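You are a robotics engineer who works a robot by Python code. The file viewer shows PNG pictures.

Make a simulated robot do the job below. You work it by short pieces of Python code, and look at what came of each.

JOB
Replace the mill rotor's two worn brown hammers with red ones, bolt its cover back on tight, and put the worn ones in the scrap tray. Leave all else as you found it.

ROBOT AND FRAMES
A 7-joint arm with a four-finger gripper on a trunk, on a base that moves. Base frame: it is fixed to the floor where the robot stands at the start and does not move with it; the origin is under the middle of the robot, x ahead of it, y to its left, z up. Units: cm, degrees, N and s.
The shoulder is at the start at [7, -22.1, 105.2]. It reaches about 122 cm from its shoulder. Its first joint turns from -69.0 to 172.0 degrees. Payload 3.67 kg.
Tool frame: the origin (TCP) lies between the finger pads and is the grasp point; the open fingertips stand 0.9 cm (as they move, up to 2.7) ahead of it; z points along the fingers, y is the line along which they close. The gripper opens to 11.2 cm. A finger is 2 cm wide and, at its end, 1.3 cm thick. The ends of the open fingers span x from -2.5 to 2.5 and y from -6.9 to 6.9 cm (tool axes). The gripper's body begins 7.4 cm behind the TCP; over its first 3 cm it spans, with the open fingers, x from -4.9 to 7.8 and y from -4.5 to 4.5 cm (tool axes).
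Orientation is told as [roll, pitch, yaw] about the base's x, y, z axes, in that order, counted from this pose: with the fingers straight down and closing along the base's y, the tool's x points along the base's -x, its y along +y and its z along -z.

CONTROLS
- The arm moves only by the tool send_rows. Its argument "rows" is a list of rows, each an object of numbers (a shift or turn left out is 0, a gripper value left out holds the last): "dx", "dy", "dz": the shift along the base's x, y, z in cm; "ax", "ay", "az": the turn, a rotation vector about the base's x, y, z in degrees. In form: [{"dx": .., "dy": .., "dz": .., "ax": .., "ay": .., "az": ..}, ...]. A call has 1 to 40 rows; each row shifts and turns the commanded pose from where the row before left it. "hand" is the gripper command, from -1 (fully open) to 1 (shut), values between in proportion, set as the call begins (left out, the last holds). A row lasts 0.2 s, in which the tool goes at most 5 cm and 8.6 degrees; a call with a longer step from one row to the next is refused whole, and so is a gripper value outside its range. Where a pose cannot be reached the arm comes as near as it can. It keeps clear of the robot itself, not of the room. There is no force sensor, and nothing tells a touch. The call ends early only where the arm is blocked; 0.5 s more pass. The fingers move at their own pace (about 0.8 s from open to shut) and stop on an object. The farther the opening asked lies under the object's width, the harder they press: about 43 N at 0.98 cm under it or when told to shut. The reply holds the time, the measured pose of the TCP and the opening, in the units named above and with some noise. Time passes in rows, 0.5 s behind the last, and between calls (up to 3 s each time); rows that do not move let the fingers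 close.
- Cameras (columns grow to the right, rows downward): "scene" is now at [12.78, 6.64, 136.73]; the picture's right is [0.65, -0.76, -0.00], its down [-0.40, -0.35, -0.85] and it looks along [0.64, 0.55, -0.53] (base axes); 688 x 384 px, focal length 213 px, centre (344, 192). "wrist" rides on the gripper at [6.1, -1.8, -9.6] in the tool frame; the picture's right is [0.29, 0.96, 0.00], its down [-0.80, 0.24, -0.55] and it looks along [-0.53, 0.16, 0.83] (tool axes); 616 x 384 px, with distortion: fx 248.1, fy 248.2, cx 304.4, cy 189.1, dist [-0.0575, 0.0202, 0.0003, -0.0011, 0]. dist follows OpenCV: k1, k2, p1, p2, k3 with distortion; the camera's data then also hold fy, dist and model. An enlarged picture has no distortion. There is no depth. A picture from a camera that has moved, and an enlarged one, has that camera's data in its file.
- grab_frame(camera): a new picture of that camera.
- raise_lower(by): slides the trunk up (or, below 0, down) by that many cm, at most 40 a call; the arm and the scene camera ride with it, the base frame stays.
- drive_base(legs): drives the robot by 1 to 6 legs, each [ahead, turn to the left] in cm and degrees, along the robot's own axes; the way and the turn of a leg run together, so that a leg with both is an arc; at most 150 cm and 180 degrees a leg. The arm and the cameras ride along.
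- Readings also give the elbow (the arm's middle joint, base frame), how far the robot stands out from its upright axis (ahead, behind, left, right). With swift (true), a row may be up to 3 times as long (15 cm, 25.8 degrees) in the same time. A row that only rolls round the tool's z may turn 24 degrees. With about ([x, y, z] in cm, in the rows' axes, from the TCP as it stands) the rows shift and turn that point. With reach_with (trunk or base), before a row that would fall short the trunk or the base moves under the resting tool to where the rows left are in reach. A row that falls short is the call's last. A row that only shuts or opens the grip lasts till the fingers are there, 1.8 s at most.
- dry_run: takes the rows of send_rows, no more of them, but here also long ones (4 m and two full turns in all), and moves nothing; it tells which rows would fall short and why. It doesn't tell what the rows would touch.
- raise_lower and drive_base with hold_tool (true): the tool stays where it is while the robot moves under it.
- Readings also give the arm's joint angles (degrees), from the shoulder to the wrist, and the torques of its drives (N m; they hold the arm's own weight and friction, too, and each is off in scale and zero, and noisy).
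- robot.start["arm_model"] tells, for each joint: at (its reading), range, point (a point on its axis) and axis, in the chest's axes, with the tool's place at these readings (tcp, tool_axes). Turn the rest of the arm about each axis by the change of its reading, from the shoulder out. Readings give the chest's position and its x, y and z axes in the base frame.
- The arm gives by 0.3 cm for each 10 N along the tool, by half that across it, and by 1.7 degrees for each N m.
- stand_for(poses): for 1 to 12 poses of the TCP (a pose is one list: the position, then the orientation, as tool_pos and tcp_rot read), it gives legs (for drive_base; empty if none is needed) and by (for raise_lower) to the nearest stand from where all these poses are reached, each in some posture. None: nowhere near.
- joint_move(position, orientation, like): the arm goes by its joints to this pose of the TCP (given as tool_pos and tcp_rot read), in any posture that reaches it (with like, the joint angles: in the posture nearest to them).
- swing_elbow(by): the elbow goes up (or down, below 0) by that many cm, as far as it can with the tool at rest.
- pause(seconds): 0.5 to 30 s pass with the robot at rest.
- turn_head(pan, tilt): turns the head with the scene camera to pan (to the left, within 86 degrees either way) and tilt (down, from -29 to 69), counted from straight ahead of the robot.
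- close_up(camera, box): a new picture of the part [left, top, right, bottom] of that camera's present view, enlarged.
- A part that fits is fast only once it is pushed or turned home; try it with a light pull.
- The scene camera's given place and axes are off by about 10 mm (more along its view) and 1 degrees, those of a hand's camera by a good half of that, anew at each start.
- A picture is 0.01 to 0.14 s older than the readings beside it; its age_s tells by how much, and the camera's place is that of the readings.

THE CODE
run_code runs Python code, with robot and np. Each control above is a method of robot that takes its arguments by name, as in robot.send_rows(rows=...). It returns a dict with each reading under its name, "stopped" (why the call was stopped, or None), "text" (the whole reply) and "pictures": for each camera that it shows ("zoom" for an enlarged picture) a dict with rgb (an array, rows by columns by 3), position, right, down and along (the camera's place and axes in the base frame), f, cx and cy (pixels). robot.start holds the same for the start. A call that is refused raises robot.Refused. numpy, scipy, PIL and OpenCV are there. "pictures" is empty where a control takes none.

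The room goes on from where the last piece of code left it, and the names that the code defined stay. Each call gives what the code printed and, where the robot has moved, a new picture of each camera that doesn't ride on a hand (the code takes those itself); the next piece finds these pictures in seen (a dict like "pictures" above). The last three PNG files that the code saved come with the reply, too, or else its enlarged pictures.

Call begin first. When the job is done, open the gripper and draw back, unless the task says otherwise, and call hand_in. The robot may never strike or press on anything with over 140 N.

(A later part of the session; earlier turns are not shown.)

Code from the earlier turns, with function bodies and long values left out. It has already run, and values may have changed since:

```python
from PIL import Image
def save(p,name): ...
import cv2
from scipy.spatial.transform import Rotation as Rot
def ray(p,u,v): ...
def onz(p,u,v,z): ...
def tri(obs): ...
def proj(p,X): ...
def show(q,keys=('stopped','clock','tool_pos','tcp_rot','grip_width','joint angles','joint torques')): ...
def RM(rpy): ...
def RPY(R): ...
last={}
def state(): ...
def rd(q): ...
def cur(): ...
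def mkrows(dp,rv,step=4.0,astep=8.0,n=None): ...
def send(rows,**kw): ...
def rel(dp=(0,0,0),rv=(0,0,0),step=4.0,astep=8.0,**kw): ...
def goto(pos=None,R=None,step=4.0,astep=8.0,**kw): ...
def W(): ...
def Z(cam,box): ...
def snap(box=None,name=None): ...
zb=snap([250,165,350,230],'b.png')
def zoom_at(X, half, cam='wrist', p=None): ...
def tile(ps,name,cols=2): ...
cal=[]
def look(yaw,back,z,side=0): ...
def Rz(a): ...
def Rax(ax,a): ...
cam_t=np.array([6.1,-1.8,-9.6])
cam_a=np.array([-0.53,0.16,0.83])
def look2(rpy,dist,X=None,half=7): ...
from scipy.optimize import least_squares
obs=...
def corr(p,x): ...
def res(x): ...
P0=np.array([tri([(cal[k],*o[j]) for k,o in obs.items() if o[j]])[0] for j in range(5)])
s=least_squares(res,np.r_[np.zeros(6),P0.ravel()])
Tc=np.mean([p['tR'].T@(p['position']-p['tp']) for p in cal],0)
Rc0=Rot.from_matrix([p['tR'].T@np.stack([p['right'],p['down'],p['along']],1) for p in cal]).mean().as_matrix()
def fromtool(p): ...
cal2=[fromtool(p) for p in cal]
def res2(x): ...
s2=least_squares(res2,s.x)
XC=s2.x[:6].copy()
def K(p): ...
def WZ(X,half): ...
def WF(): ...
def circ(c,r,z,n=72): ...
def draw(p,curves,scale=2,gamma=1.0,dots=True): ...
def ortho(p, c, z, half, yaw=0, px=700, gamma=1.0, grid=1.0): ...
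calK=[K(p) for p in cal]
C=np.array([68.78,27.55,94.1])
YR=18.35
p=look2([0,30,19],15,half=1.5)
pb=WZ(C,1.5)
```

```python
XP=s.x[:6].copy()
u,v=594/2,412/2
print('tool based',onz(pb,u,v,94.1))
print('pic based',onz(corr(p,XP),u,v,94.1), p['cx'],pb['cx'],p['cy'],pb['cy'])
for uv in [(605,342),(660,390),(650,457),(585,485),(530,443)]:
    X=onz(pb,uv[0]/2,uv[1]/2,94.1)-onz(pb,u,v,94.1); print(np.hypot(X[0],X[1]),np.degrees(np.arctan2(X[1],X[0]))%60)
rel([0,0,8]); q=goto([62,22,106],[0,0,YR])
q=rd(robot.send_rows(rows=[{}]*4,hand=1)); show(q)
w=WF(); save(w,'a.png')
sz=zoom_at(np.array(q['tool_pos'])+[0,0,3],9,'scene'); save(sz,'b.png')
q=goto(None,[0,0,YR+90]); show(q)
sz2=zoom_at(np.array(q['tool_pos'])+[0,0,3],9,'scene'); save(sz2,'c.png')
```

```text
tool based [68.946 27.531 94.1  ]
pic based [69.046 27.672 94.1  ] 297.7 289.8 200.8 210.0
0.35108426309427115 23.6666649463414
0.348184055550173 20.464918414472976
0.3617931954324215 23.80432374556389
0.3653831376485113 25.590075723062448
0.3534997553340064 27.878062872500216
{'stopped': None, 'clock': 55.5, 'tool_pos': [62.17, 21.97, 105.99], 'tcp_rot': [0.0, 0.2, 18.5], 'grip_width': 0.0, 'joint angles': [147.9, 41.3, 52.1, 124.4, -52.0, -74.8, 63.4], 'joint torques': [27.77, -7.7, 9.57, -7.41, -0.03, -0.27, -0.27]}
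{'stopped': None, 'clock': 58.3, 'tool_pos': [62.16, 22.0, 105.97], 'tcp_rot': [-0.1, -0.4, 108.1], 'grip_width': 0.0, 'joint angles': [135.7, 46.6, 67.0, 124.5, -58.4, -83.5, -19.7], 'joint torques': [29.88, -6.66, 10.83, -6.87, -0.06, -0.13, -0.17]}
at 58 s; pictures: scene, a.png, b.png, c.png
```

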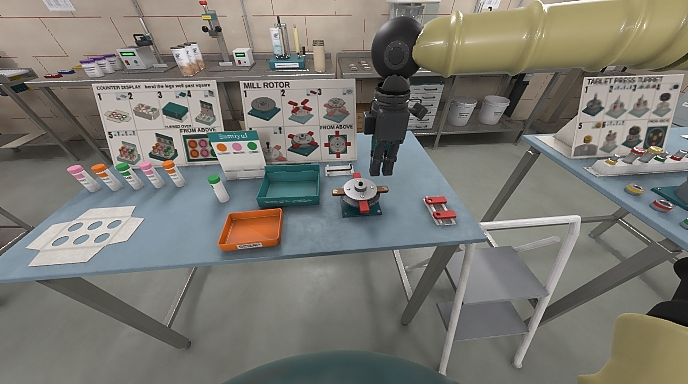

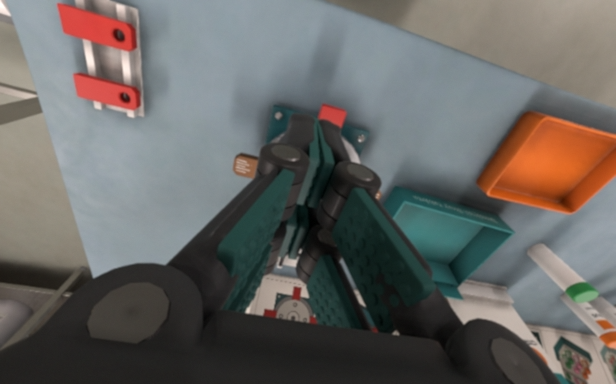

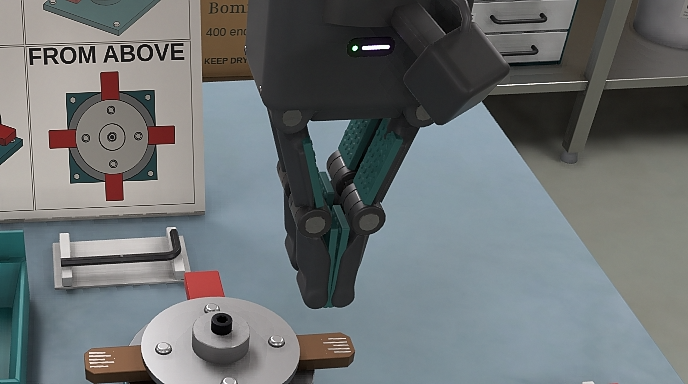

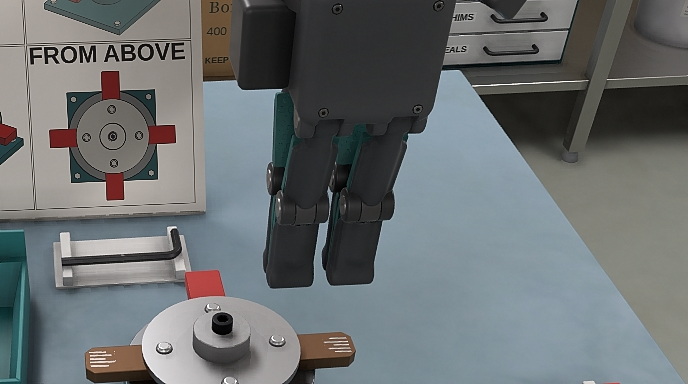

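```python
rd(robot.send_rows(rows=[{}]*3,hand=-1))
zbK=K(zb)
Kc=onz(zbK,310,178,87); print(Kc)
kv=[]
goto([66,28,108],[0,15,YR])
for rpy,d in [([0,30,YR],24),([0,0,YR],25)]:
    look2(rpy,d,X=Kc); kv.append(WZ(Kc,3.6))
Image.fromarray(draw(kv[0],[],2,0.7)).save('a.png');Image.fromarray(draw(kv[1],[],2,0.7)).save('b.png')
```

```text
[82.629 37.819 87.   ]
to [82.727 35.702 99.247]
{'tool_pos': [82.69, 35.87, 99.19], 'tcp_rot': [0.0, 29.7, 18.3], 'joint angles': [121.2, 17.7, 50.5, 73.9, -33.1, -97.4, 39.2]}
to [76.535 33.48  98.15 ]
{'tool_pos': [76.52, 33.43, 98.1], 'tcp_rot': [-0.3, 0.3, 18.3], 'joint angles': [135.3, 25.2, 46.7, 103.2, -51.8, -66.5, 54.1]}
at 67 s; pictures: scene, a.png, b.png
```

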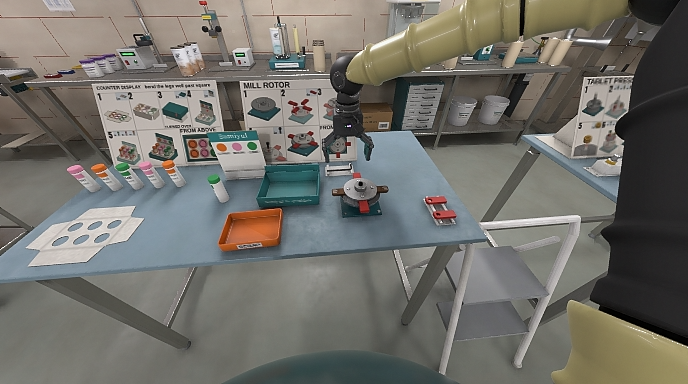

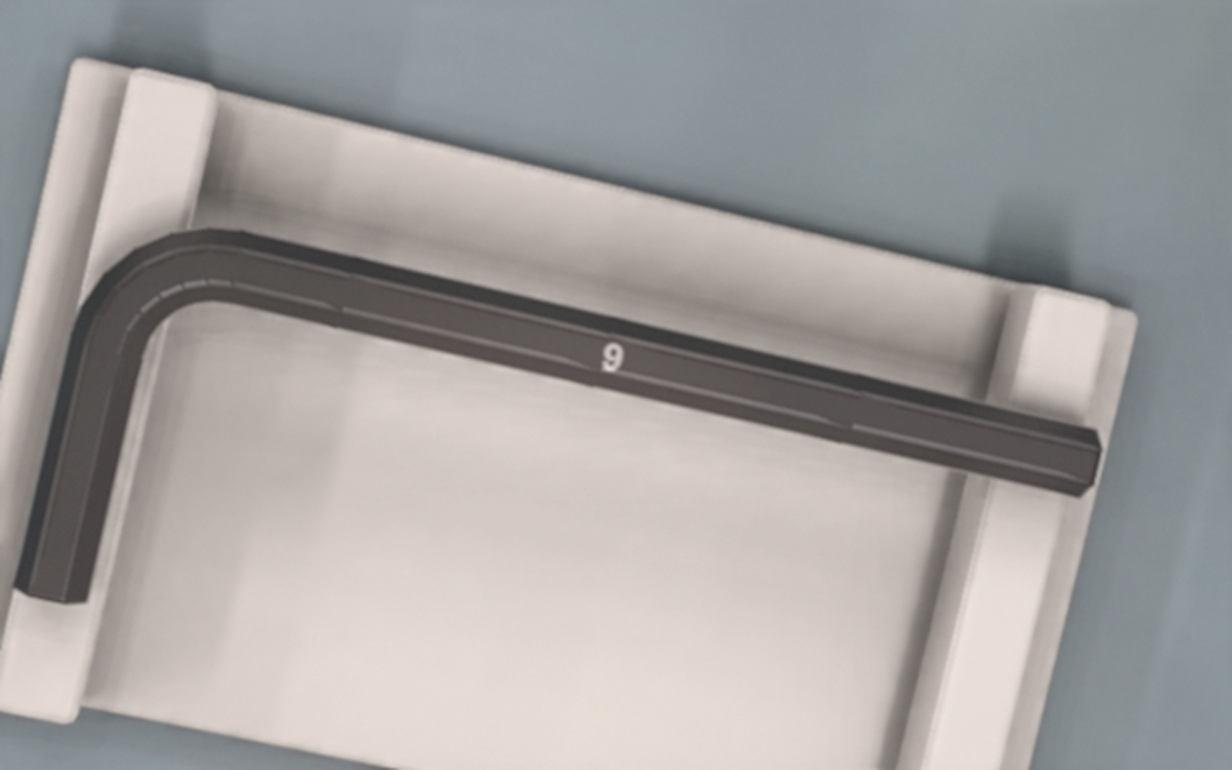

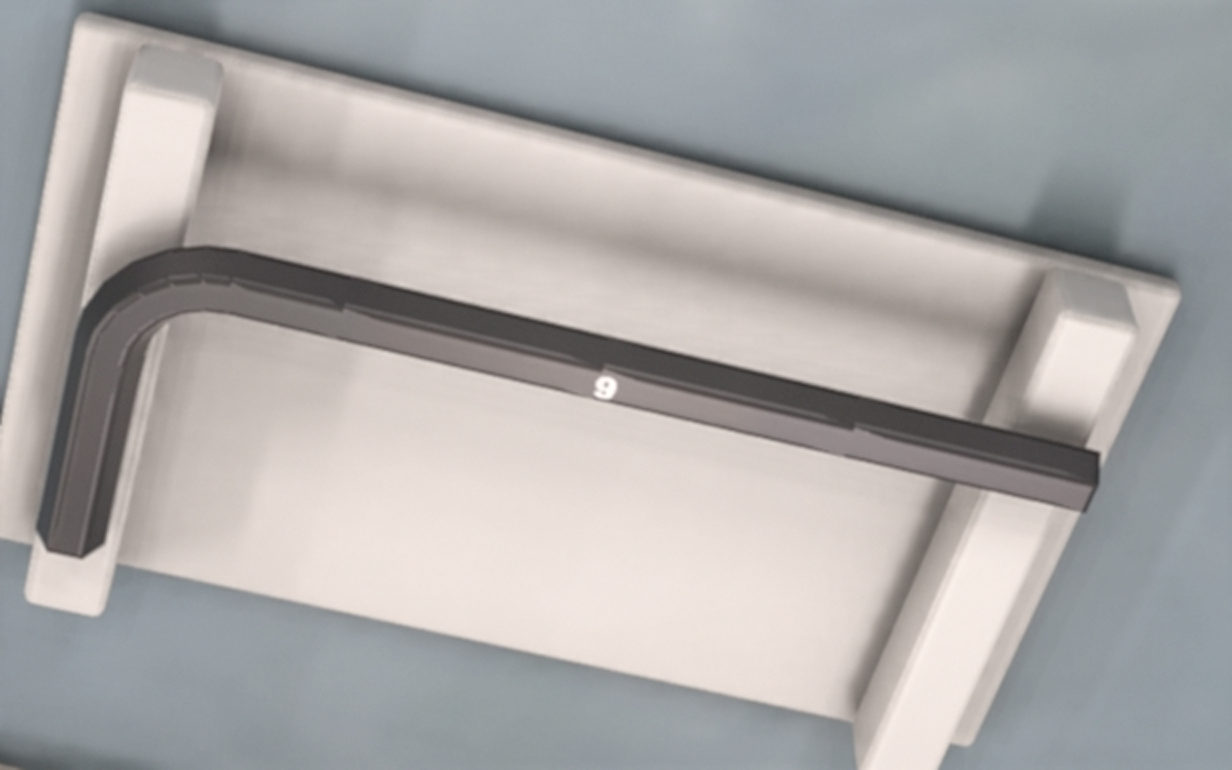

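```python
nv=np.array([np.cos(np.radians(YR)),np.sin(np.radians(YR)),0]); lv=np.array([-nv[1],nv[0],0]); up=np.array([0,0,1.])
def NL(X): X=np.array(X)-[C[0],C[1],0]; return np.array([X@nv,X@lv,X[2]])
def XY(n,l,z): return np.array([C[0],C[1],0])+n*nv+l*lv+z*up
def t2(pa,pb_,a,b,s=2): return tri([(pa,(a[0]+.5)/s-.5,(a[1]+.5)/s-.5),(pb_,(b[0]+.5)/s-.5,(b[1]+.5)/s-.5)])
for n,(a,b) in dict(six=((612,357),(605,388)),le1=((1101,446),(1095,482)),le2=((1091,483),(1088,511)),se1=((30,594),(48,552)),se2=((66,602),(82,557)),r1=((135,70),(127,87)),r2=((215,87),(210,103)),r3=((1035,288),(1062,310)),r4=((1108,302),(1137,328)),p1=((75,58),(78,18)),p2=((1137,312),(1180,290)),rfar=((72,722),(100,615))).items():
    X,e=t2(kv[0],kv[1],a,b); print(n,X,NL(X),e)
Image.fromarray(ortho(kv[0],Kc,87.0,6,YR,840,0.7)).save('a.png')
print(NL(Kc))
```

```text
six [82.434 37.564 87.513] [16.112  5.207 87.513] [0.005, 0.005]
le1 [80.725 41.994 87.54 ] [15.885  9.949 87.54 ] [0.022, 0.022]
le2 [81.055 42.152 87.486] [16.248  9.995 87.486] [0.012, 0.012]
se1 [86.987 34.192 87.461] [19.372  0.572 87.461] [0.003, 0.003]
se2 [86.898 34.502 87.409] [19.385  0.894 87.409] [0.002, 0.002]
r1 [82.472 32.521 86.92 ] [14.561  0.407 86.92 ] [0.005, 0.005]
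r2 [82.22  33.208 86.888] [14.538  1.139 86.888] [0.005, 0.005]
r3 [79.695 40.852 86.864] [14.548  9.189 86.864] [0.002, 0.002]
r4 [79.435 41.532 86.921] [14.515  9.917 86.921] [0.0, 0.0]
p1 [82.649 31.927 85.888] [14.541 -0.212 85.888] [0.007, 0.007]
p2 [79.224 42.131 85.975] [14.503 10.552 85.975] [0.012, 0.012]
rfar [87.954 35.14  86.735] [20.588  1.167 86.735] [0.005, 0.005]
[16.378  5.387 87.   ]
at 67 s; pictures: a.png
```

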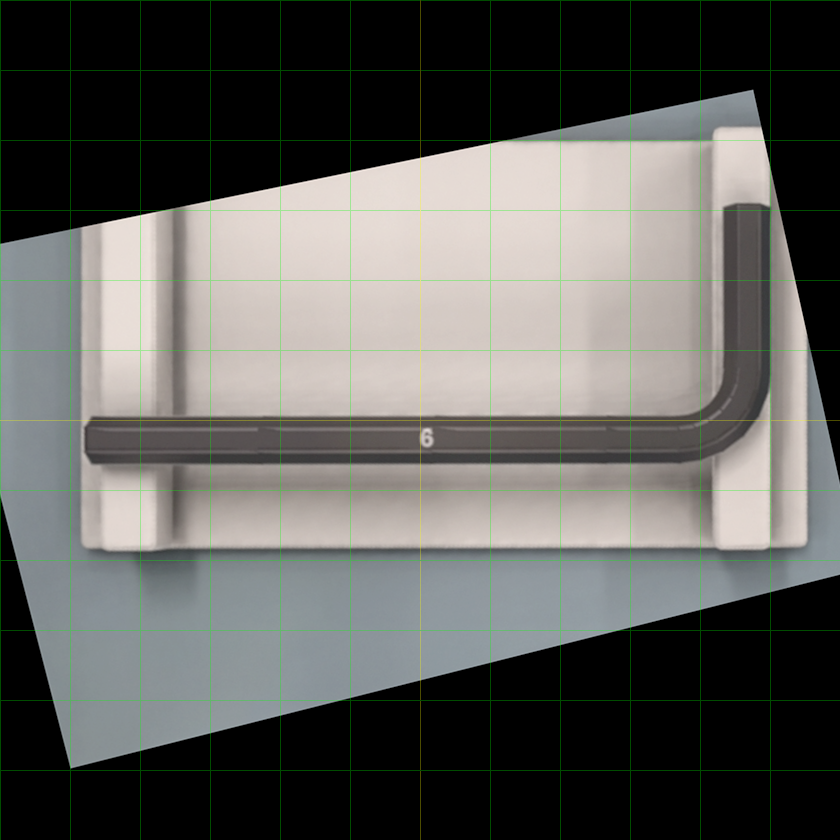

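```python
goto([66,28,108],[0,0,YR]); goto([60,20,104],[0,0,YR])
def H(w): return float(np.clip(1-w/5.6,-1,1))
def grip(w,n=4):
    q=rd(robot.send_rows(rows=[{}]*n,hand=H(w))); return q
def toolcam(p):
    # the same picture with its camera given in the tool frame
    o=dict(p); o['position']=Tc.copy(); o['right'],o['down'],o['along']=Rc0.T; return corr(o,XC)
fv={}
for w_ in [11.2,5,2,1.0]:
    q=grip(w_); print(w_,q['grip_width'])
    box=[150,40,560,296] if w_>6 else ([190,80,440,236] if w_>3 else [240,95,380,182])
    p=Z('wrist',box); p['tp'],p['tR']=cur(); fv[w_]=toolcam(p); fv[w_]['w']=q['grip_width']
def padlines(w,zt):
    out=[]
    for sy in(-1,1):
        for x0,x1 in((0.5,2.5),(-2.5,-0.5)):
            out.append(np.array([[x0,sy*w/2,zt-3.5],[x0,sy*w/2,zt],[x1,sy*w/2,zt],[x1,sy*w/2,zt-3.5]]))
    return out
Image.fromarray(draw(fv[11.2],padlines(fv[11.2]['w'],0.9),2,0.7,False)).save('a.png')
Image.fromarray(draw(fv[5],padlines(fv[5]['w'],2.6),2,0.7,False)).save('b.png')
Image.fromarray(draw(fv[2],padlines(fv[2]['w'],2.6),2,0.7,False)).save('c.png')
```

```text
11.2 11.19
5 5.01
2 2.0
1.0 0.99
at 74 s; pictures: scene, a.png, b.png, c.png
```

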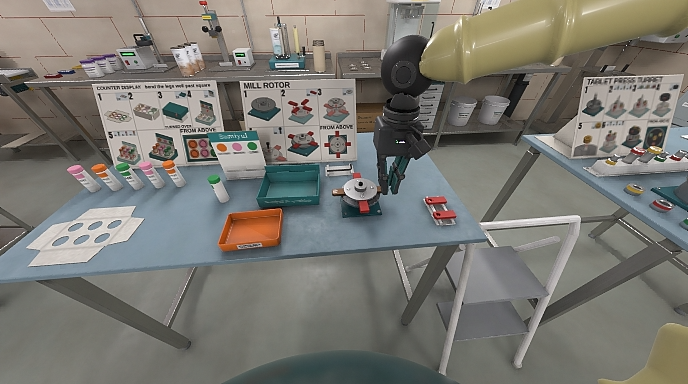

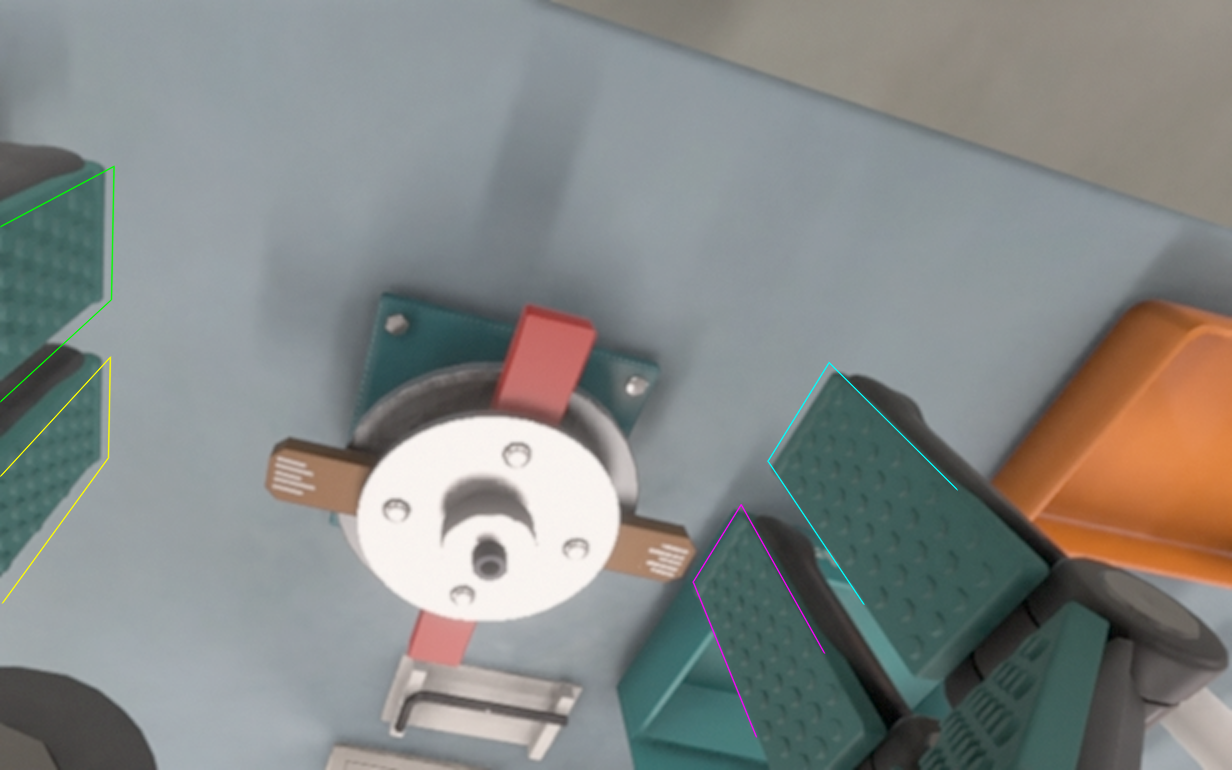

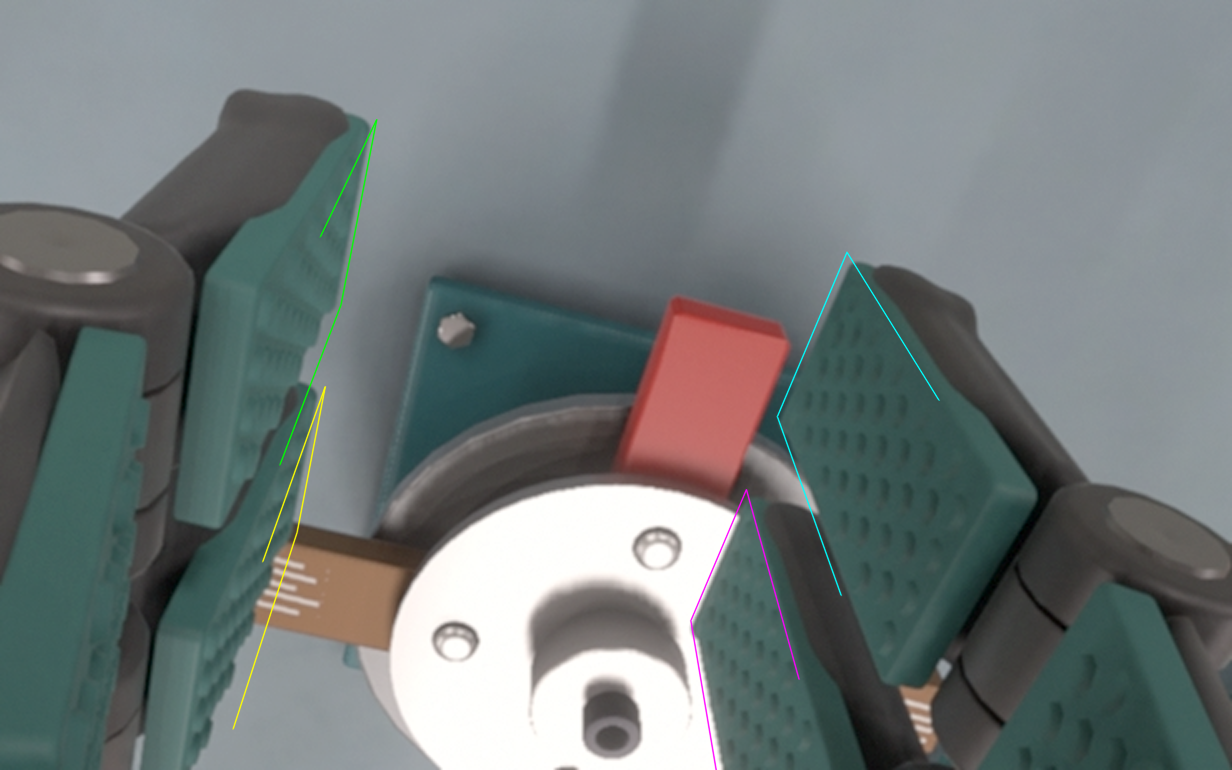

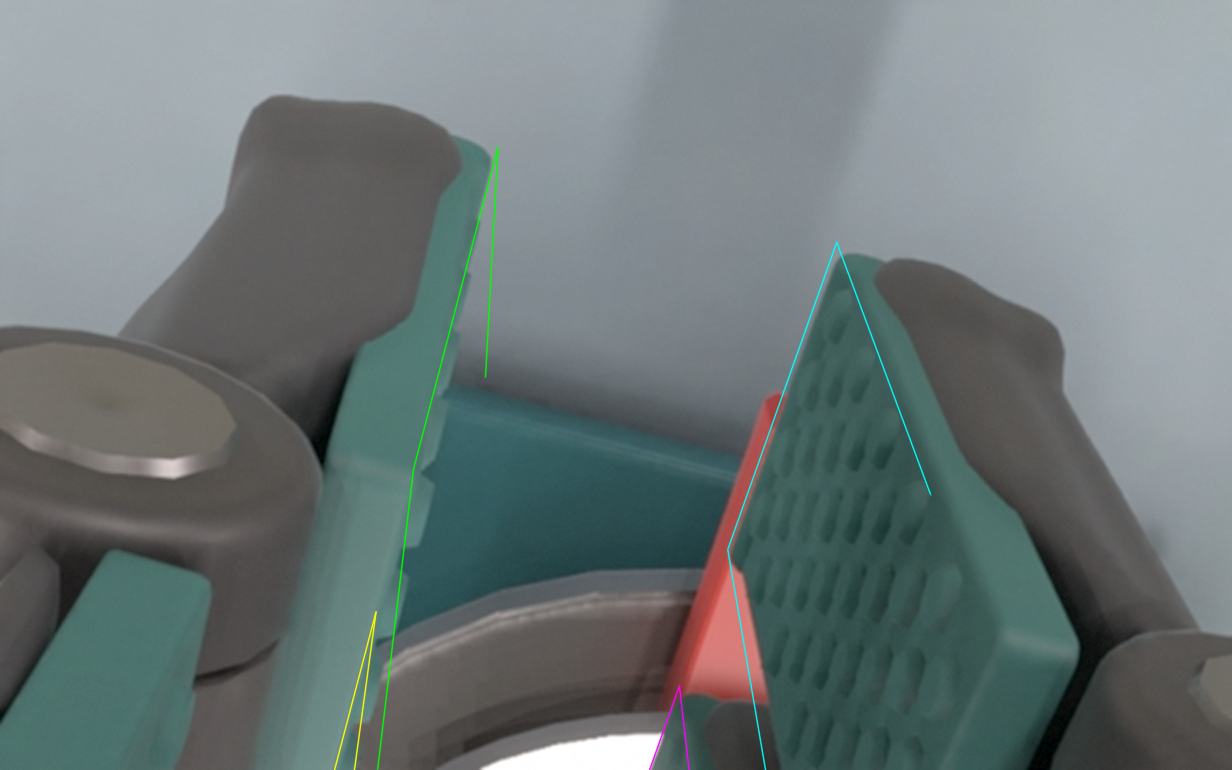

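```python
AM=robot.start['arm_model']
def fk(qd):
    R=np.eye(3);t=np.zeros(3);ax=[];pt=[]
    for i in range(7):
        a=np.array(AM['axis'][i],float);a/=np.linalg.norm(a);p=np.array(AM['point'][i],float)
        ax.append(R@a);pt.append(R@p+t)
        Ri=Rot.from_rotvec(a*(qd[i]-AM['at'][i]),degrees=True).as_matrix()
        t=R@(p-Ri@p)+t;R=R@Ri
    return R@np.array(AM['tcp'])+t,R@np.array(AM['tool_axes']).T,np.array(ax),np.array(pt)
def jac(q,X=None):
    A=np.array(q['chest axes']).T;c=np.array(q['chest position'])
    p,R,ax,pt=fk(q['joint angles']);p=A@p+c;ax=ax@A.T;pt=pt@A.T+c
    X=p if X is None else np.array(X)
    return np.r_[np.cross(ax,(X-pt)/100).T,ax.T],p
print(jac(last)[1],last['tool_pos'])
def frame(z,x):
    z=np.array(z,float);z/=np.linalg.norm(z);x=np.array(x,float);x-=z*(x@z);x/=np.linalg.norm(x)
    return np.stack([x,np.cross(z,x),z],1)
def az(a): return np.array([np.cos(np.radians(a)),np.sin(np.radians(a)),0])
Rpick=frame(0.5*nv-0.866*up,-lv)
def Ruse(psi): return frame(0.866*az(psi)-0.5*up,az(psi+90))
def dry(poses):
    p,R=cur();rows=[]
    for p2,R2 in poses:
        rows+=mkrows(np.array(p2)-p,Rot.from_matrix(R2@R.T).as_rotvec(degrees=True),n=1);p,R=np.array(p2),R2
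    return robot.dry_run(rows=rows)['text']
tipT=np.array([5.2,-3.3*.866,1.95+3.3*.5])
ppick=XY(16.09,5.93,87.2)-Rpick@[0,0,1.95]
print(ppick,RPY(Rpick))
def usepose(psi,z): R=Ruse(psi); return np.array([C[0],C[1],z])-R@tipT,R
print(usepose(114,94),RPY(Ruse(114)))
print(dry([(ppick+[0,0,15],Rpick),(ppick,Rpick),(ppick+[0,0,15],Rpick),usepose(114,103),usepose(114,94),usepose(144,94),usepose(174,94)]))
print(dry([(ppick+[0,0,15],Rpick),usepose(114,103),usepose(84,103),usepose(54,103)]+[usepose(a,94) for a in (54,24,-6,-36,-66)]))
```

```text
[ 59.987  20.013 103.939] [60.02, 19.86, 103.89]
[81.26  37.937 88.889] [-30.001   0.    108.35 ]
(array([74.217, 28.122, 98.275]), array([[-0.914, -0.203, -0.352],
       [-0.407,  0.457,  0.791],
       [ 0.   ,  0.866, -0.5  ]])) [59.999  0.    24.   ]
every row is in reach
would fall short: row 6, 7, 8, 9 (row 6: joint 4 at its end (1 is at the shoulder); short by 1.7 cm and 16.0 degrees; another posture of the arm reaches the last pose; with reach_with the robot looks for a place from which the rows are in reach)
at 74 s; pictures: scene
```

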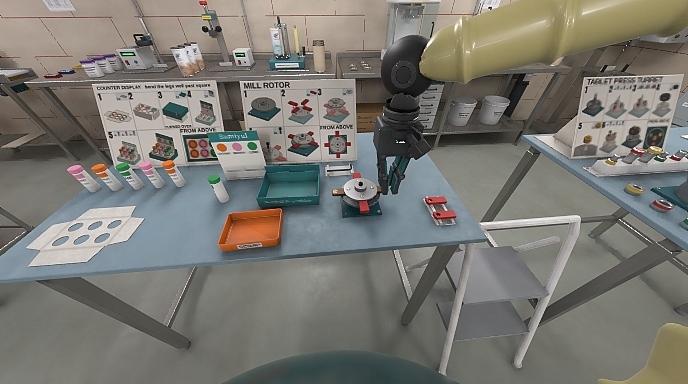

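```python
def wrench(q,q0,X=None):
    J,_=jac(q,X); dt=np.array(q['joint torques'])-np.array(q0['joint torques'])
    # wrench that the tool exerts on the room
    return np.linalg.lstsq(J.T,dt,rcond=None)[0]
def force(q,q0,X=None):
    J,_=jac(q,X); dt=np.array(q['joint torques'])-np.array(q0['joint torques'])
    return np.linalg.lstsq(J[:3].T,dt,rcond=None)[0]
def probe(d,step,nmax,flim=6,X=None,verbose=True,skip=2):
    d=np.array(d,float);d/=np.linalg.norm(d); q0=None;log=[]
    for i in range(nmax):
        q=rel(d*step)
        if i<skip: q0=q;p0=np.array(q['tool_pos']);i0=i
        lag=(i-i0)*step-(np.array(q['tool_pos'])-p0)@d
        Xw=None if X is None else np.array(q['tool_pos'])+RM(q['tcp_rot'])@X
        F=force(q,q0,Xw); log.append(q)
        if verbose: print(i,q['tool_pos'],q['tcp_rot'],'lag %.2f'%lag,'F',F.round(1))
        if F@d>flim or lag>0.3 or q['stopped']: break
    return log
PT=XY(-2,-15,0)
goto([PT[0],PT[1],100],[0,0,YR]); q=goto([PT[0],PT[1],89.3],[0,0,YR]); show(q)
lg=probe([0,0,-1],0.1,18,flim=8)
sz=zoom_at(np.array(last['tool_pos'])+[0,0,-1],4,'scene'); save(sz,'a.png')
save(Z('wrist',[240,95,380,182]),'b.png')
q=rel([0,0,1]); show(q)
```

```text
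{'stopped': None, 'clock': 77.0, 'tool_pos': [71.51, 12.67, 89.35], 'tcp_rot': [-0.2, -0.1, 18.3], 'grip_width': 0.99, 'joint angles': [141.8, 47.3, 34.1, 124.1, -68.1, -63.1, 55.1], 'joint torques': [30.47, -10.72, 10.0, -5.28, -0.14, -0.04, -0.17]}
0 [71.47, 12.62, 89.22] [-0.2, -0.1, 18.3] lag 0.00 F [0. 0. 0.]
1 [71.49, 12.48, 89.12] [-0.2, -0.1, 18.3] lag 0.00 F [0. 0. 0.]
2 [71.51, 12.53, 89.05] [-0.2, -0.1, 18.3] lag 0.03 F [-0.3 -0.6  0.8]
3 [71.54, 12.5, 88.82] [-0.2, -0.1, 18.3] lag -0.10 F [-1.6  0.4  0.8]
4 [71.51, 12.58, 88.81] [-0.2, -0.1, 18.3] lag -0.01 F [-1.   1.2  0.6]
5 [71.43, 12.65, 88.74] [-0.2, -0.1, 18.3] lag 0.02 F [-0.4 -1.2  1.4]
6 [71.43, 12.65, 88.73] [-0.1, -0.1, 18.3] lag 0.11 F [ 0.5  0.5 -4.2]
7 [71.43, 12.65, 88.73] [-0.1, -0.1, 18.3] lag 0.21 F [ 1.5  1.3 -7.7]
8 [71.43, 12.65, 88.73] [-0.1, -0.1, 18.3] lag 0.31 F [-0.2 -0.6 -4.2]
{'stopped': None, 'clock': 81.5, 'tool_pos': [71.23, 12.61, 89.55], 'tcp_rot': [-0.2, -0.2, 18.3], 'grip_width': 0.99, 'joint angles': [142.2, 47.1, 33.8, 124.2, -67.8, -62.9, 55.1], 'joint torques': [29.95, -10.62, 10.07, -5.15, -0.08, -0.08, -0.25]}
at 82 s; pictures: scene, a.png, b.png
```

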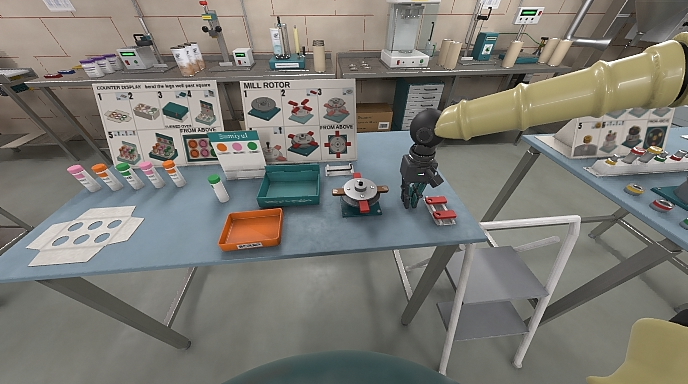

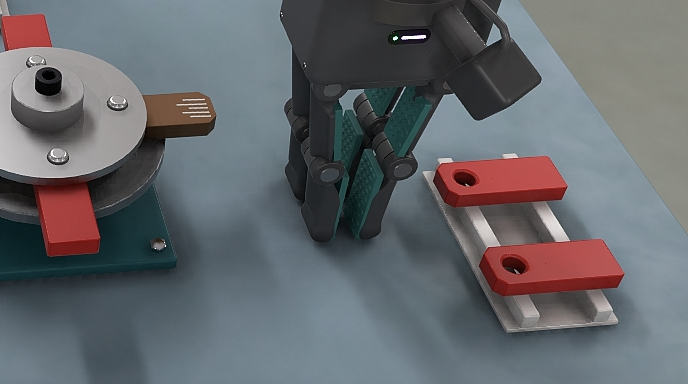

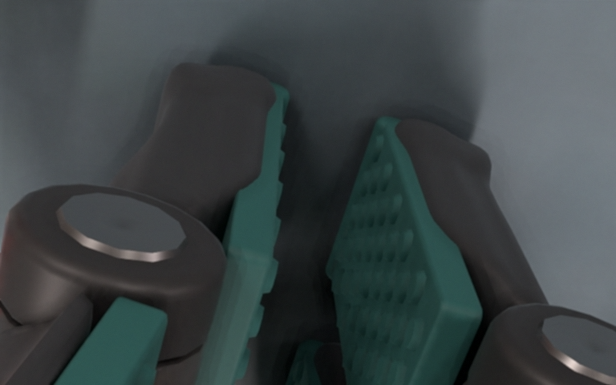

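```python
rel([0,0,10]); grip(11.2)
R=RM([0,30,YR]); goto(C-R@(cam_t+cam_a*15),R)
box=[304.4-51.3,189.1-32,304.4+51.3,189.1+32]
def boltc(p,thr=None):
    g=p['rgb'].astype(float).mean(2); m=(g<60).astype(np.uint8)
    n,lab,st,ce=cv2.connectedComponentsWithStats(m); k=1+np.argmax(st[1:,4])
    cs=max(cv2.findContours((lab==k).astype(np.uint8),cv2.RETR_EXTERNAL,cv2.CHAIN_APPROX_NONE)[0],key=len)
    return cv2.fitEllipse(cs)
tot=np.zeros(3);L=[]
for d in [(0,0,0)]*2+[(0.1,0,0)]*4+[(-0.1,0,0)]*4+[(0,0.1,0)]*3+[(0,-0.1,0)]*3+[(0,0,0)]*2:
    q=rel(d);tot+=d;p=Z('wrist',box);p['tp'],p['tR']=cur();e=boltc(p)
    pk=K(p)
    if not L: p0=pk;X0=onz(p0,*e[0],94.1);t0=p['tp'];c0=p['position'];f0=jac(q)[1]
    X=onz(p0,*e[0],94.1);L.append(1)
    print('cmd',tot[:2],'seen',(X0-X)[:2],'size %.1f'%np.mean(e[1]),'read',p['tp']-t0,'cam',p['position']-c0,'fk',jac(q)[1]-f0,q['tcp_rot'])
print(X0,t0)
```

```text
cmd [0. 0.] seen [0. 0.] size 146.3 read [0. 0. 0.] cam [0. 0. 0.] fk [0. 0. 0.] [0.1, 30.4, 18.4]
cmd [0. 0.] seen [0.01  0.042] size 146.5 read [0.01 0.02 0.02] cam [0.01 0.02 0.03] fk [0.082 0.018 0.033] [0.1, 30.4, 18.4]
cmd [0.1 0. ] seen [0.148 0.033] size 145.3 read [ 0.05 -0.04 -0.04] cam [ 0.21 -0.01  0.12] fk [ 0.161  0.041 -0.037] [0.1, 30.4, 18.4]
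cmd [0.2 0. ] seen [0.167 0.119] size 145.1 read [0.18 0.14 0.  ] cam [0.18 0.11 0.13] fk [0.157 0.097 0.018] [0.1, 30.4, 18.4]
cmd [0.3 0. ] seen [0.187 0.103] size 144.6 read [0.2  0.01 0.04] cam [0.12 0.11 0.32] fk [0.239 0.075 0.159] [0.1, 30.4, 18.4]
cmd [0.4 0. ] seen [0.291 0.187] size 145.0 read [0.26 0.07 0.07] cam [0.39 0.24 0.09] fk [0.366 0.171 0.11 ] [0.1, 30.4, 18.4]
cmd [0.3 0. ] seen [0.283 0.186] size 145.5 read [0.25 0.06 0.07] cam [0.38 0.23 0.1 ] fk [0.357 0.162 0.116] [0.1, 30.4, 18.4]
cmd [0.2 0. ] seen [0.117 0.115] size 145.3 read [ 0.09 -0.07  0.09] cam [0.09 0.25 0.16] fk [0.16  0.092 0.119] [0.1, 30.4, 18.4]
cmd [0.1 0. ] seen [0.023 0.153] size 144.7 read [-0.04  0.25 -0.01] cam [0.02 0.12 0.19] fk [0.068 0.135 0.082] [0.1, 30.4, 18.4]
cmd [0. 0.] seen [-0.114  0.175] size 142.1 read [-0.2   0.14 -0.01] cam [-0.26  0.17  0.22] fk [-0.104  0.192  0.087] [0.1, 30.4, 18.4]
cmd [0.  0.1] seen [-0.067  0.226] size 144.7 read [-0.16  0.18 -0.06] cam [-0.21  0.21  0.17] fk [-0.054  0.227  0.134] [0.1, 30.4, 18.4]
cmd [0.  0.2] seen [-0.057  0.298] size 145.4 read [-0.07  0.24  0.02] cam [-0.13  0.24  0.2 ] fk [-0.019  0.296  0.058] [0.1, 30.4, 18.4]
cmd [0.  0.3] seen [-0.044  0.397] size 145.3 read [0.02 0.43 0.08] cam [-0.12  0.47  0.37] fk [-0.002  0.377  0.091] [0.1, 30.4, 18.4]
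cmd [0.  0.2] seen [-0.103  0.259] size 144.5 read [-0.05  0.22 -0.08] cam [-0.07  0.23  0.23] fk [-0.098  0.263  0.125] [0.1, 30.4, 18.4]
cmd [0.  0.1] seen [-0.064  0.22 ] size 146.1 read [ 0.    0.18 -0.11] cam [-0.02  0.19  0.2 ] fk [-0.029  0.168  0.075] [0.1, 30.4, 18.4]
cmd [0. 0.] seen [-0.048  0.179] size 144.3 read [0.05 0.09 0.14] cam [-0.05  0.19  0.22] fk [-0.029  0.158  0.074] [0.1, 30.4, 18.4]
cmd [0. 0.] seen [-0.044  0.193] size 146.3 read [0.05 0.09 0.14] cam [-0.05  0.19  0.22] fk [-0.029  0.158  0.074] [0.1, 30.4, 18.4]
cmd [0. 0.] seen [-0.049  0.186] size 145.4 read [0.05 0.09 0.14] cam [-0.05  0.19  0.22] fk [-0.029  0.158  0.074] [0.1, 30.4, 18.4]
[68.814 27.506 94.1  ] [68.66 26.97 97.36]
at 95 s; pictures: scene, 178_zoom.png, 180_zoom.png, 182_zoom.png
```

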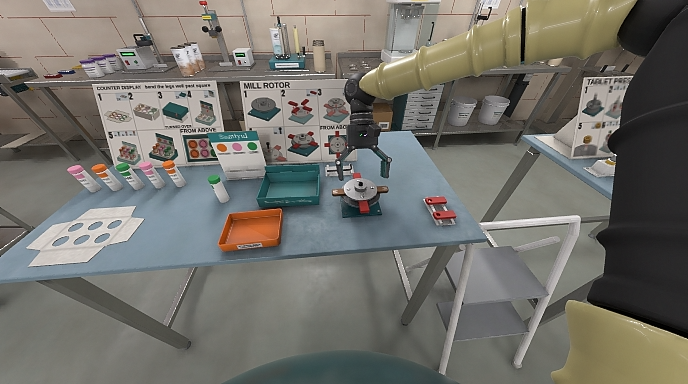

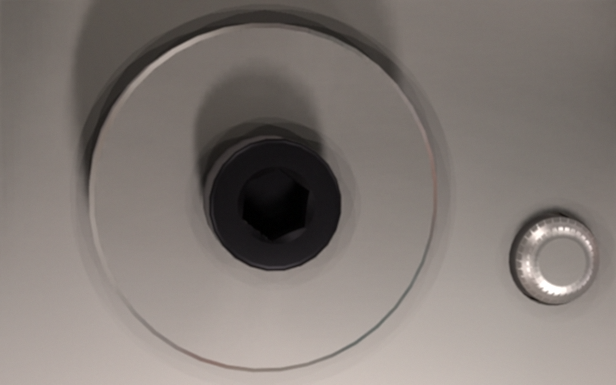

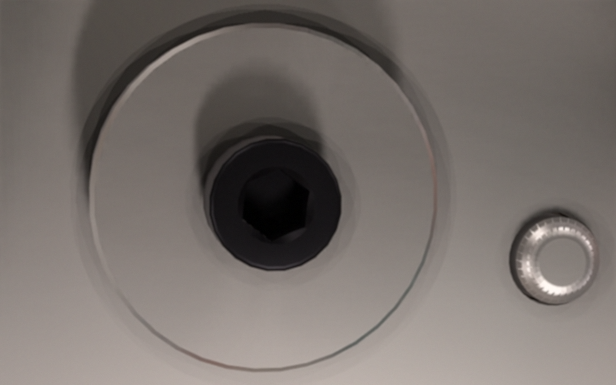

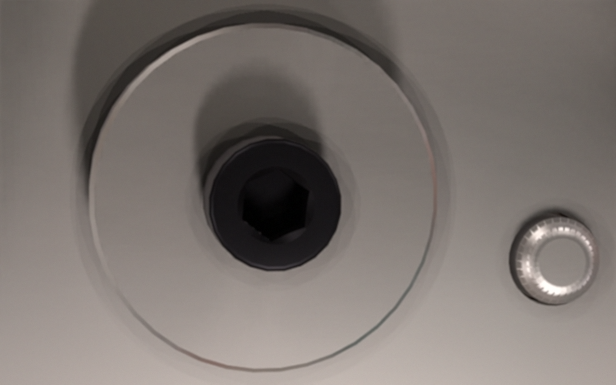

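```python
JQ=[[139.8,35.0,53.3,115.5,-54.8,-72.6,61.1],[134.5,40.7,59.3,115.0,-59.6,-78.3,17.1],[128.7,42.3,66.0,110.9,-62.7,-84.0,-29.4],[144.8,27.0,45.9,113.0,-47.2,-66.2,101.7],[148.8,18.9,37.5,109.0,-38.1,-60.5,137.7],[146.2,38.5,55.2,123.9,-51.4,-74.2,66.3],[132.5,32.7,54.0,101.0,-33.2,-94.5,50.1],[153.9,43.0,50.7,139.7,-72.8,-63.5,81.2],[136.6,52.7,54.3,115.9,-37.1,-72.4,49.7],[141.2,19.5,52.2,108.3,-45.2,-95.0,58.3]]
print(last['chest position'],last['chest axes'],last['trunk travel left (down, up)'],last['robot x, y, heading'])
CA=np.array(last['chest axes']).T; CA=Rot.from_matrix(CA).as_matrix(); CP=np.array(last['chest position'])
def fkb(j):
    p,R,_,_=fk(j); return CA@p+CP, CA@Rot.from_matrix(R).as_matrix()
D=[]
for p,j in zip(cal,JQ):
    pp,RR=fkb(j); d=p['tp']-pp; d2=p['position']-(pp+RR@np.array([6.1,-1.8,-9.6])); D.append(np.r_[d,d2])
    print(d,d2,Rot.from_matrix(p['tR']@RR.T).as_rotvec(degrees=True))
print(np.mean(D,0),np.std(D,0))
OFF=np.mean(D,0)[:3]
cal3=[]
for p,j in zip(cal,JQ):
    o=dict(p);o['tp'],o['tR']=fkb(j);o['tp']=o['tp']+OFF;cal3.append(fromtool(o))
def res3(x):
    P=x[6:].reshape(-1,3); r=[]
    for k,o in obs.items():
        uv=proj(corr(cal3[k],x),P)
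        for j,m in enumerate(o):
            if m is not None: r+=list(uv[j]-m)
    return np.array(r)
s3=least_squares(res3,s2.x); print(np.std(s3.fun),s3.x[:6],XC);print(s3.x[6:].reshape(-1,3)); print(s3.fun.round(1))
print(Tc+Rc0@s3.x[:3],Tc+Rc0@XC[:3])
```

```text
[6.46, 17.77, 105.1] [[0.9477, 0.3192, -0.0002], [-0.3192, 0.9477, 0.0004], [0.0003, -0.0003, 1.0]] [-49.9, 34.1] [6.76, 17.85, 18.5]
[ 0.032 -0.136  0.015] [ 0.157 -0.005 -0.262] [ 0.093 -0.016 -0.205]
[-0.008 -0.116 -0.077] [ 0.193  0.033 -0.25 ] [-0.091  0.028  0.093]
[-0.032 -0.073  0.108] [-0.075  0.138 -0.131] [ 0.009 -0.065  0.035]
[ 0.072 -0.126  0.043] [ 0.145  0.046 -0.162] [-0.057 -0.016 -0.02 ]
[-0.096 -0.075 -0.08 ] [-0.002 -0.028 -0.107] [-0.027  0.077  0.093]
[ 0.029 -0.076  0.025] [ 0.099 -0.03  -0.165] [ 0.086 -0.045 -0.086]
[-0.024 -0.018 -0.111] [ 0.036 -0.073 -0.169] [-0.046  0.007  0.001]
[-0.076 -0.113  0.046] [ 0.003 -0.11  -0.194] [ 0.012  0.068 -0.126]
[ 0.031 -0.135 -0.146] [-0.065 -0.001 -0.3  ] [-0.094  0.059  0.089]
[-0.027 -0.082  0.074] [ 0.059 -0.038  0.002] [0.09  0.06  0.024]
[-0.01  -0.095 -0.01   0.055 -0.007 -0.174] [0.049 0.035 0.082 0.088 0.065 0.082]
1.2062453241575373 [ 0.048  0.077  0.194  0.087 -0.121  0.73 ] [ 0.025  0.293  0.062  0.763 -0.001  1.165]
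[[65.437 26.41  92.168]
 [69.995 24.145 92.181]
 [67.676 30.97  92.182]
 [72.248 28.701 92.167]
 [68.845 27.545 94.161]]
[-0.6  0.3  0.4  0.7 -0.4  0.5 -0.1  0.   0.3 -1.2 -0.5 -2.5  0.4 -1.9  0.2 -1.8 -0.3 -3.3  0.1  1.3  0.8  1.7 -0.1  1.4 -0.2  1.5  0.3  2.   0.2
  2.7  0.   2.7 -0.1  2.4 -0.5  2.1 -0.7  1.5 -0.5 -1.2  0.  -2.  -0.7 -1.2  0.2 -1.8  1.  -2.4 -0.9 -0.2 -1.2 -0.3 -1.1 -0.4 -0.7 -1.4 -1.3 -0.8
  1.  -0.9  1.1 -0.5  1.5 -0.8  0.8 -0.3  1.2 -1.8  1.5 -0.8  1.5 -1.2  0.4 -0.9  1.1  1.3 -0.4 -0.2  1.   0.3 -0.5 -1.   0.5 -0.8 -0.2  0.7 -0.7
  1.  -0.4  1.5 -0.6  2.2 -0.9  1.8 -0.5  2.3]
[ 5.869 -1.681 -9.315] [ 5.761 -1.673 -9.545]
at 95 s; pictures: none, as the robot has not moved
```

```python
XC=(s3.x[:6]+s2.x[:6])/2
HIST=[]
def rd(q):
    if 'tool_pos' in q:
        last.update({k:v for k,v in q.items() if k!='pictures'})
        pp,RR=fkb(q['joint angles']); d=np.array(q['tool_pos'])-pp
        if not HIST or np.linalg.norm(np.array(q['tool_pos'])-HIST[-1][2])>0.05: HIST.append((np.array(q['joint angles']),d,np.array(q['tool_pos']),np.array(q['chest position'])))
    return q
def est(q=None):
    q=last if q is None else q
    pp,RR=fkb(q['joint angles']); j=np.array(q['joint angles'])
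    num=OFF*1.0;den=1.0
    for jj,d,tp,cp in HIST:
        w=np.exp(-np.sum((jj-j)[:6]**2)/(2*15**2)-((jj-j)[6]/60)**2/2)*(abs(cp[2]-q['chest position'][2])<0.3); num=num+w*d;den+=w
    Rm=Rot.from_matrix([RR,RM(q['tcp_rot'])]).mean().as_matrix()
    return pp+num/den,Rm
cur=est
def probe(d,step,nmax,flim=6,X=None,verbose=True,skip=2,laglim=0.3):
    d=np.array(d,float);d/=np.linalg.norm(d); q0=None;log=[]
    for i in range(nmax):
        q=rel(d*step); p,R=est()
        if i<skip: q0=q;p0=p;i0=i
        lag=(i-i0)*step-(p-p0)@d
        Xw=None if X is None else p+R@X
        F=force(q,q0,Xw); log.append(q)
        if verbose: print(i,p.round(2),q['tool_pos'],q['tcp_rot'],'lag %.2f'%lag,'F',F.round(1))
        if F@d>flim or lag>laglim or q['stopped']: break
    return log
print([ (fkb(q['joint angles'])[0]+OFF).round(2) for q in lg])
C=np.array([68.82,27.53,94.12])
rel([0,0,5]); grip(1.0); R=RM([0,0,YR])
goto(C+[0,0,4.5]-R@[1.5,0.8,0],R); goto(C+[0,0,3.5]-R@[1.5,0.8,0],R)
lg2=probe([0,0,-1],0.1,18,flim=7)
sz=zoom_at(np.array(last['tool_pos'])+[0,0,-1],4,'scene'); save(sz,'a.png')
save(Z('wrist',[240,95,380,182]),'b.png')
q=rel([0,0,4]); show(q)
```

```text
[array([71.47, 12.56, 89.21]), array([71.48, 12.51, 89.05]), array([71.52, 12.48, 88.99]), array([71.52, 12.56, 88.8 ]), array([71.45, 12.64, 88.87]), array([71.45, 12.56, 88.71]), array([71.46, 12.59, 88.71]), array([71.44, 12.57, 88.71]), array([71.41, 12.56, 88.62])]
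0 [70.57 27.22 97.57] [70.6, 27.26, 97.54] [0.1, -0.2, 18.4] lag 0.00 F [0. 0. 0.]
1 [70.63 27.22 97.39] [70.6, 27.24, 97.31] [0.1, -0.2, 18.4] lag 0.00 F [0. 0. 0.]
2 [70.66 27.19 97.31] [70.58, 27.21, 97.21] [0.1, -0.2, 18.4] lag 0.02 F [1.  0.4 0.4]
3 [70.66 27.19 97.31] [70.58, 27.21, 97.21] [0.1, -0.2, 18.4] lag 0.12 F [0.2 0.5 1. ]
4 [70.64 27.15 97.1 ] [70.7, 27.27, 97.09] [0.1, -0.2, 18.4] lag 0.01 F [ 0.4  0.7 -0.3]
5 [70.65 27.22 96.98] [70.76, 27.17, 96.93] [0.1, -0.2, 18.4] lag -0.01 F [ 0.3 -0.3  1.1]
6 [70.7  27.18 96.91] [70.77, 27.15, 96.88] [0.1, -0.2, 18.4] lag 0.02 F [ 0.4 -1.5  0. ]
7 [70.71 27.22 96.91] [70.76, 27.14, 96.88] [0.1, -0.2, 18.4] lag 0.13 F [-1.5 -1.4 -2.6]
8 [70.73 27.17 96.92] [70.72, 27.13, 96.82] [0.2, -0.2, 18.4] lag 0.23 F [-0.2  0.4 -2.3]
9 [70.73 27.17 96.92] [70.72, 27.13, 96.81] [0.2, -0.2, 18.4] lag 0.33 F [ 2.4  1.4 -7.9]
{'stopped': None, 'clock': 104.2, 'tool_pos': [70.63, 27.2, 100.62], 'tcp_rot': [0.1, -0.2, 18.4], 'grip_width': 0.95, 'joint angles': [143.3, 31.6, 44.3, 114.5, -52.0, -65.7, 56.5], 'joint torques': [34.09, -4.14, 9.64, -7.82, -0.08, -0.3, -0.42]}
at 104 s; pictures: scene, a.png, b.png
```

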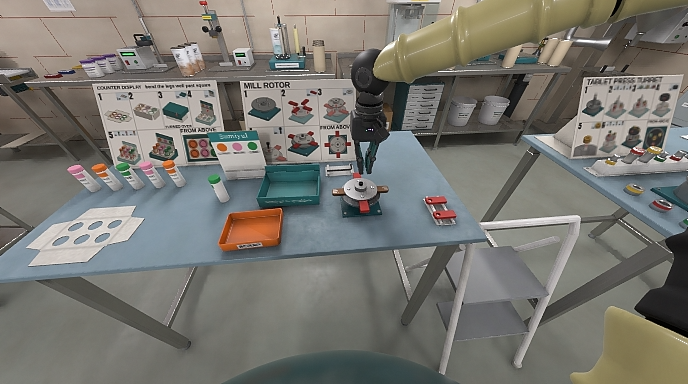

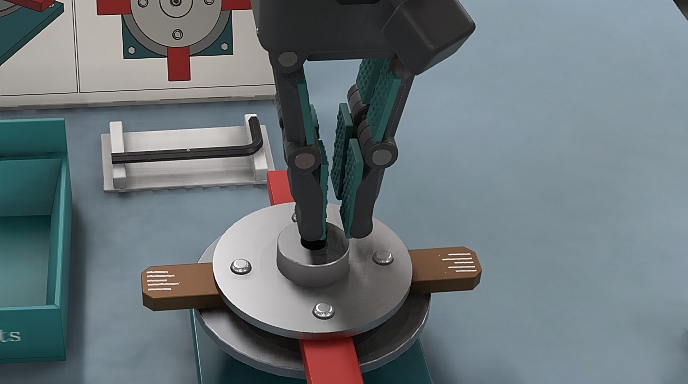

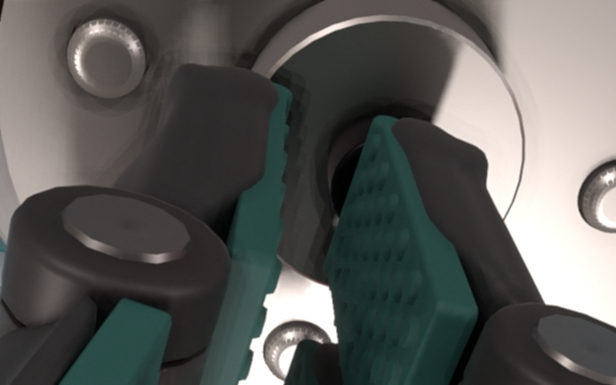

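```python
C[2]=94.25; ZT=86.1
rel([0,0,4]); grip(5)
G=XY(16.0,5.93,87.55)
goto(G+[0,0,14]-Rpick[:,2]*2,Rpick)
goto(G-Rpick[:,2]*8,Rpick); show(last)
k2=WZ(G,4); Image.fromarray(draw(k2,[],2,0.7)).save('a.png')
save(WF(),'b.png')
save(zoom_at(G+[0,0,3],7,'scene'),'c.png')
```

```text
{'stopped': None, 'clock': 110.1, 'tool_pos': [78.26, 37.28, 94.33], 'tcp_rot': [-30.2, -0.2, 108.3], 'grip_width': 4.95, 'joint angles': [132.6, 26.0, 48.8, 115.8, -95.4, -53.2, -2.1], 'joint torques': [39.47, -0.19, 10.07, -7.13, -0.57, -0.2, -0.35]}
at 110 s; pictures: scene, a.png, b.png, c.png
```

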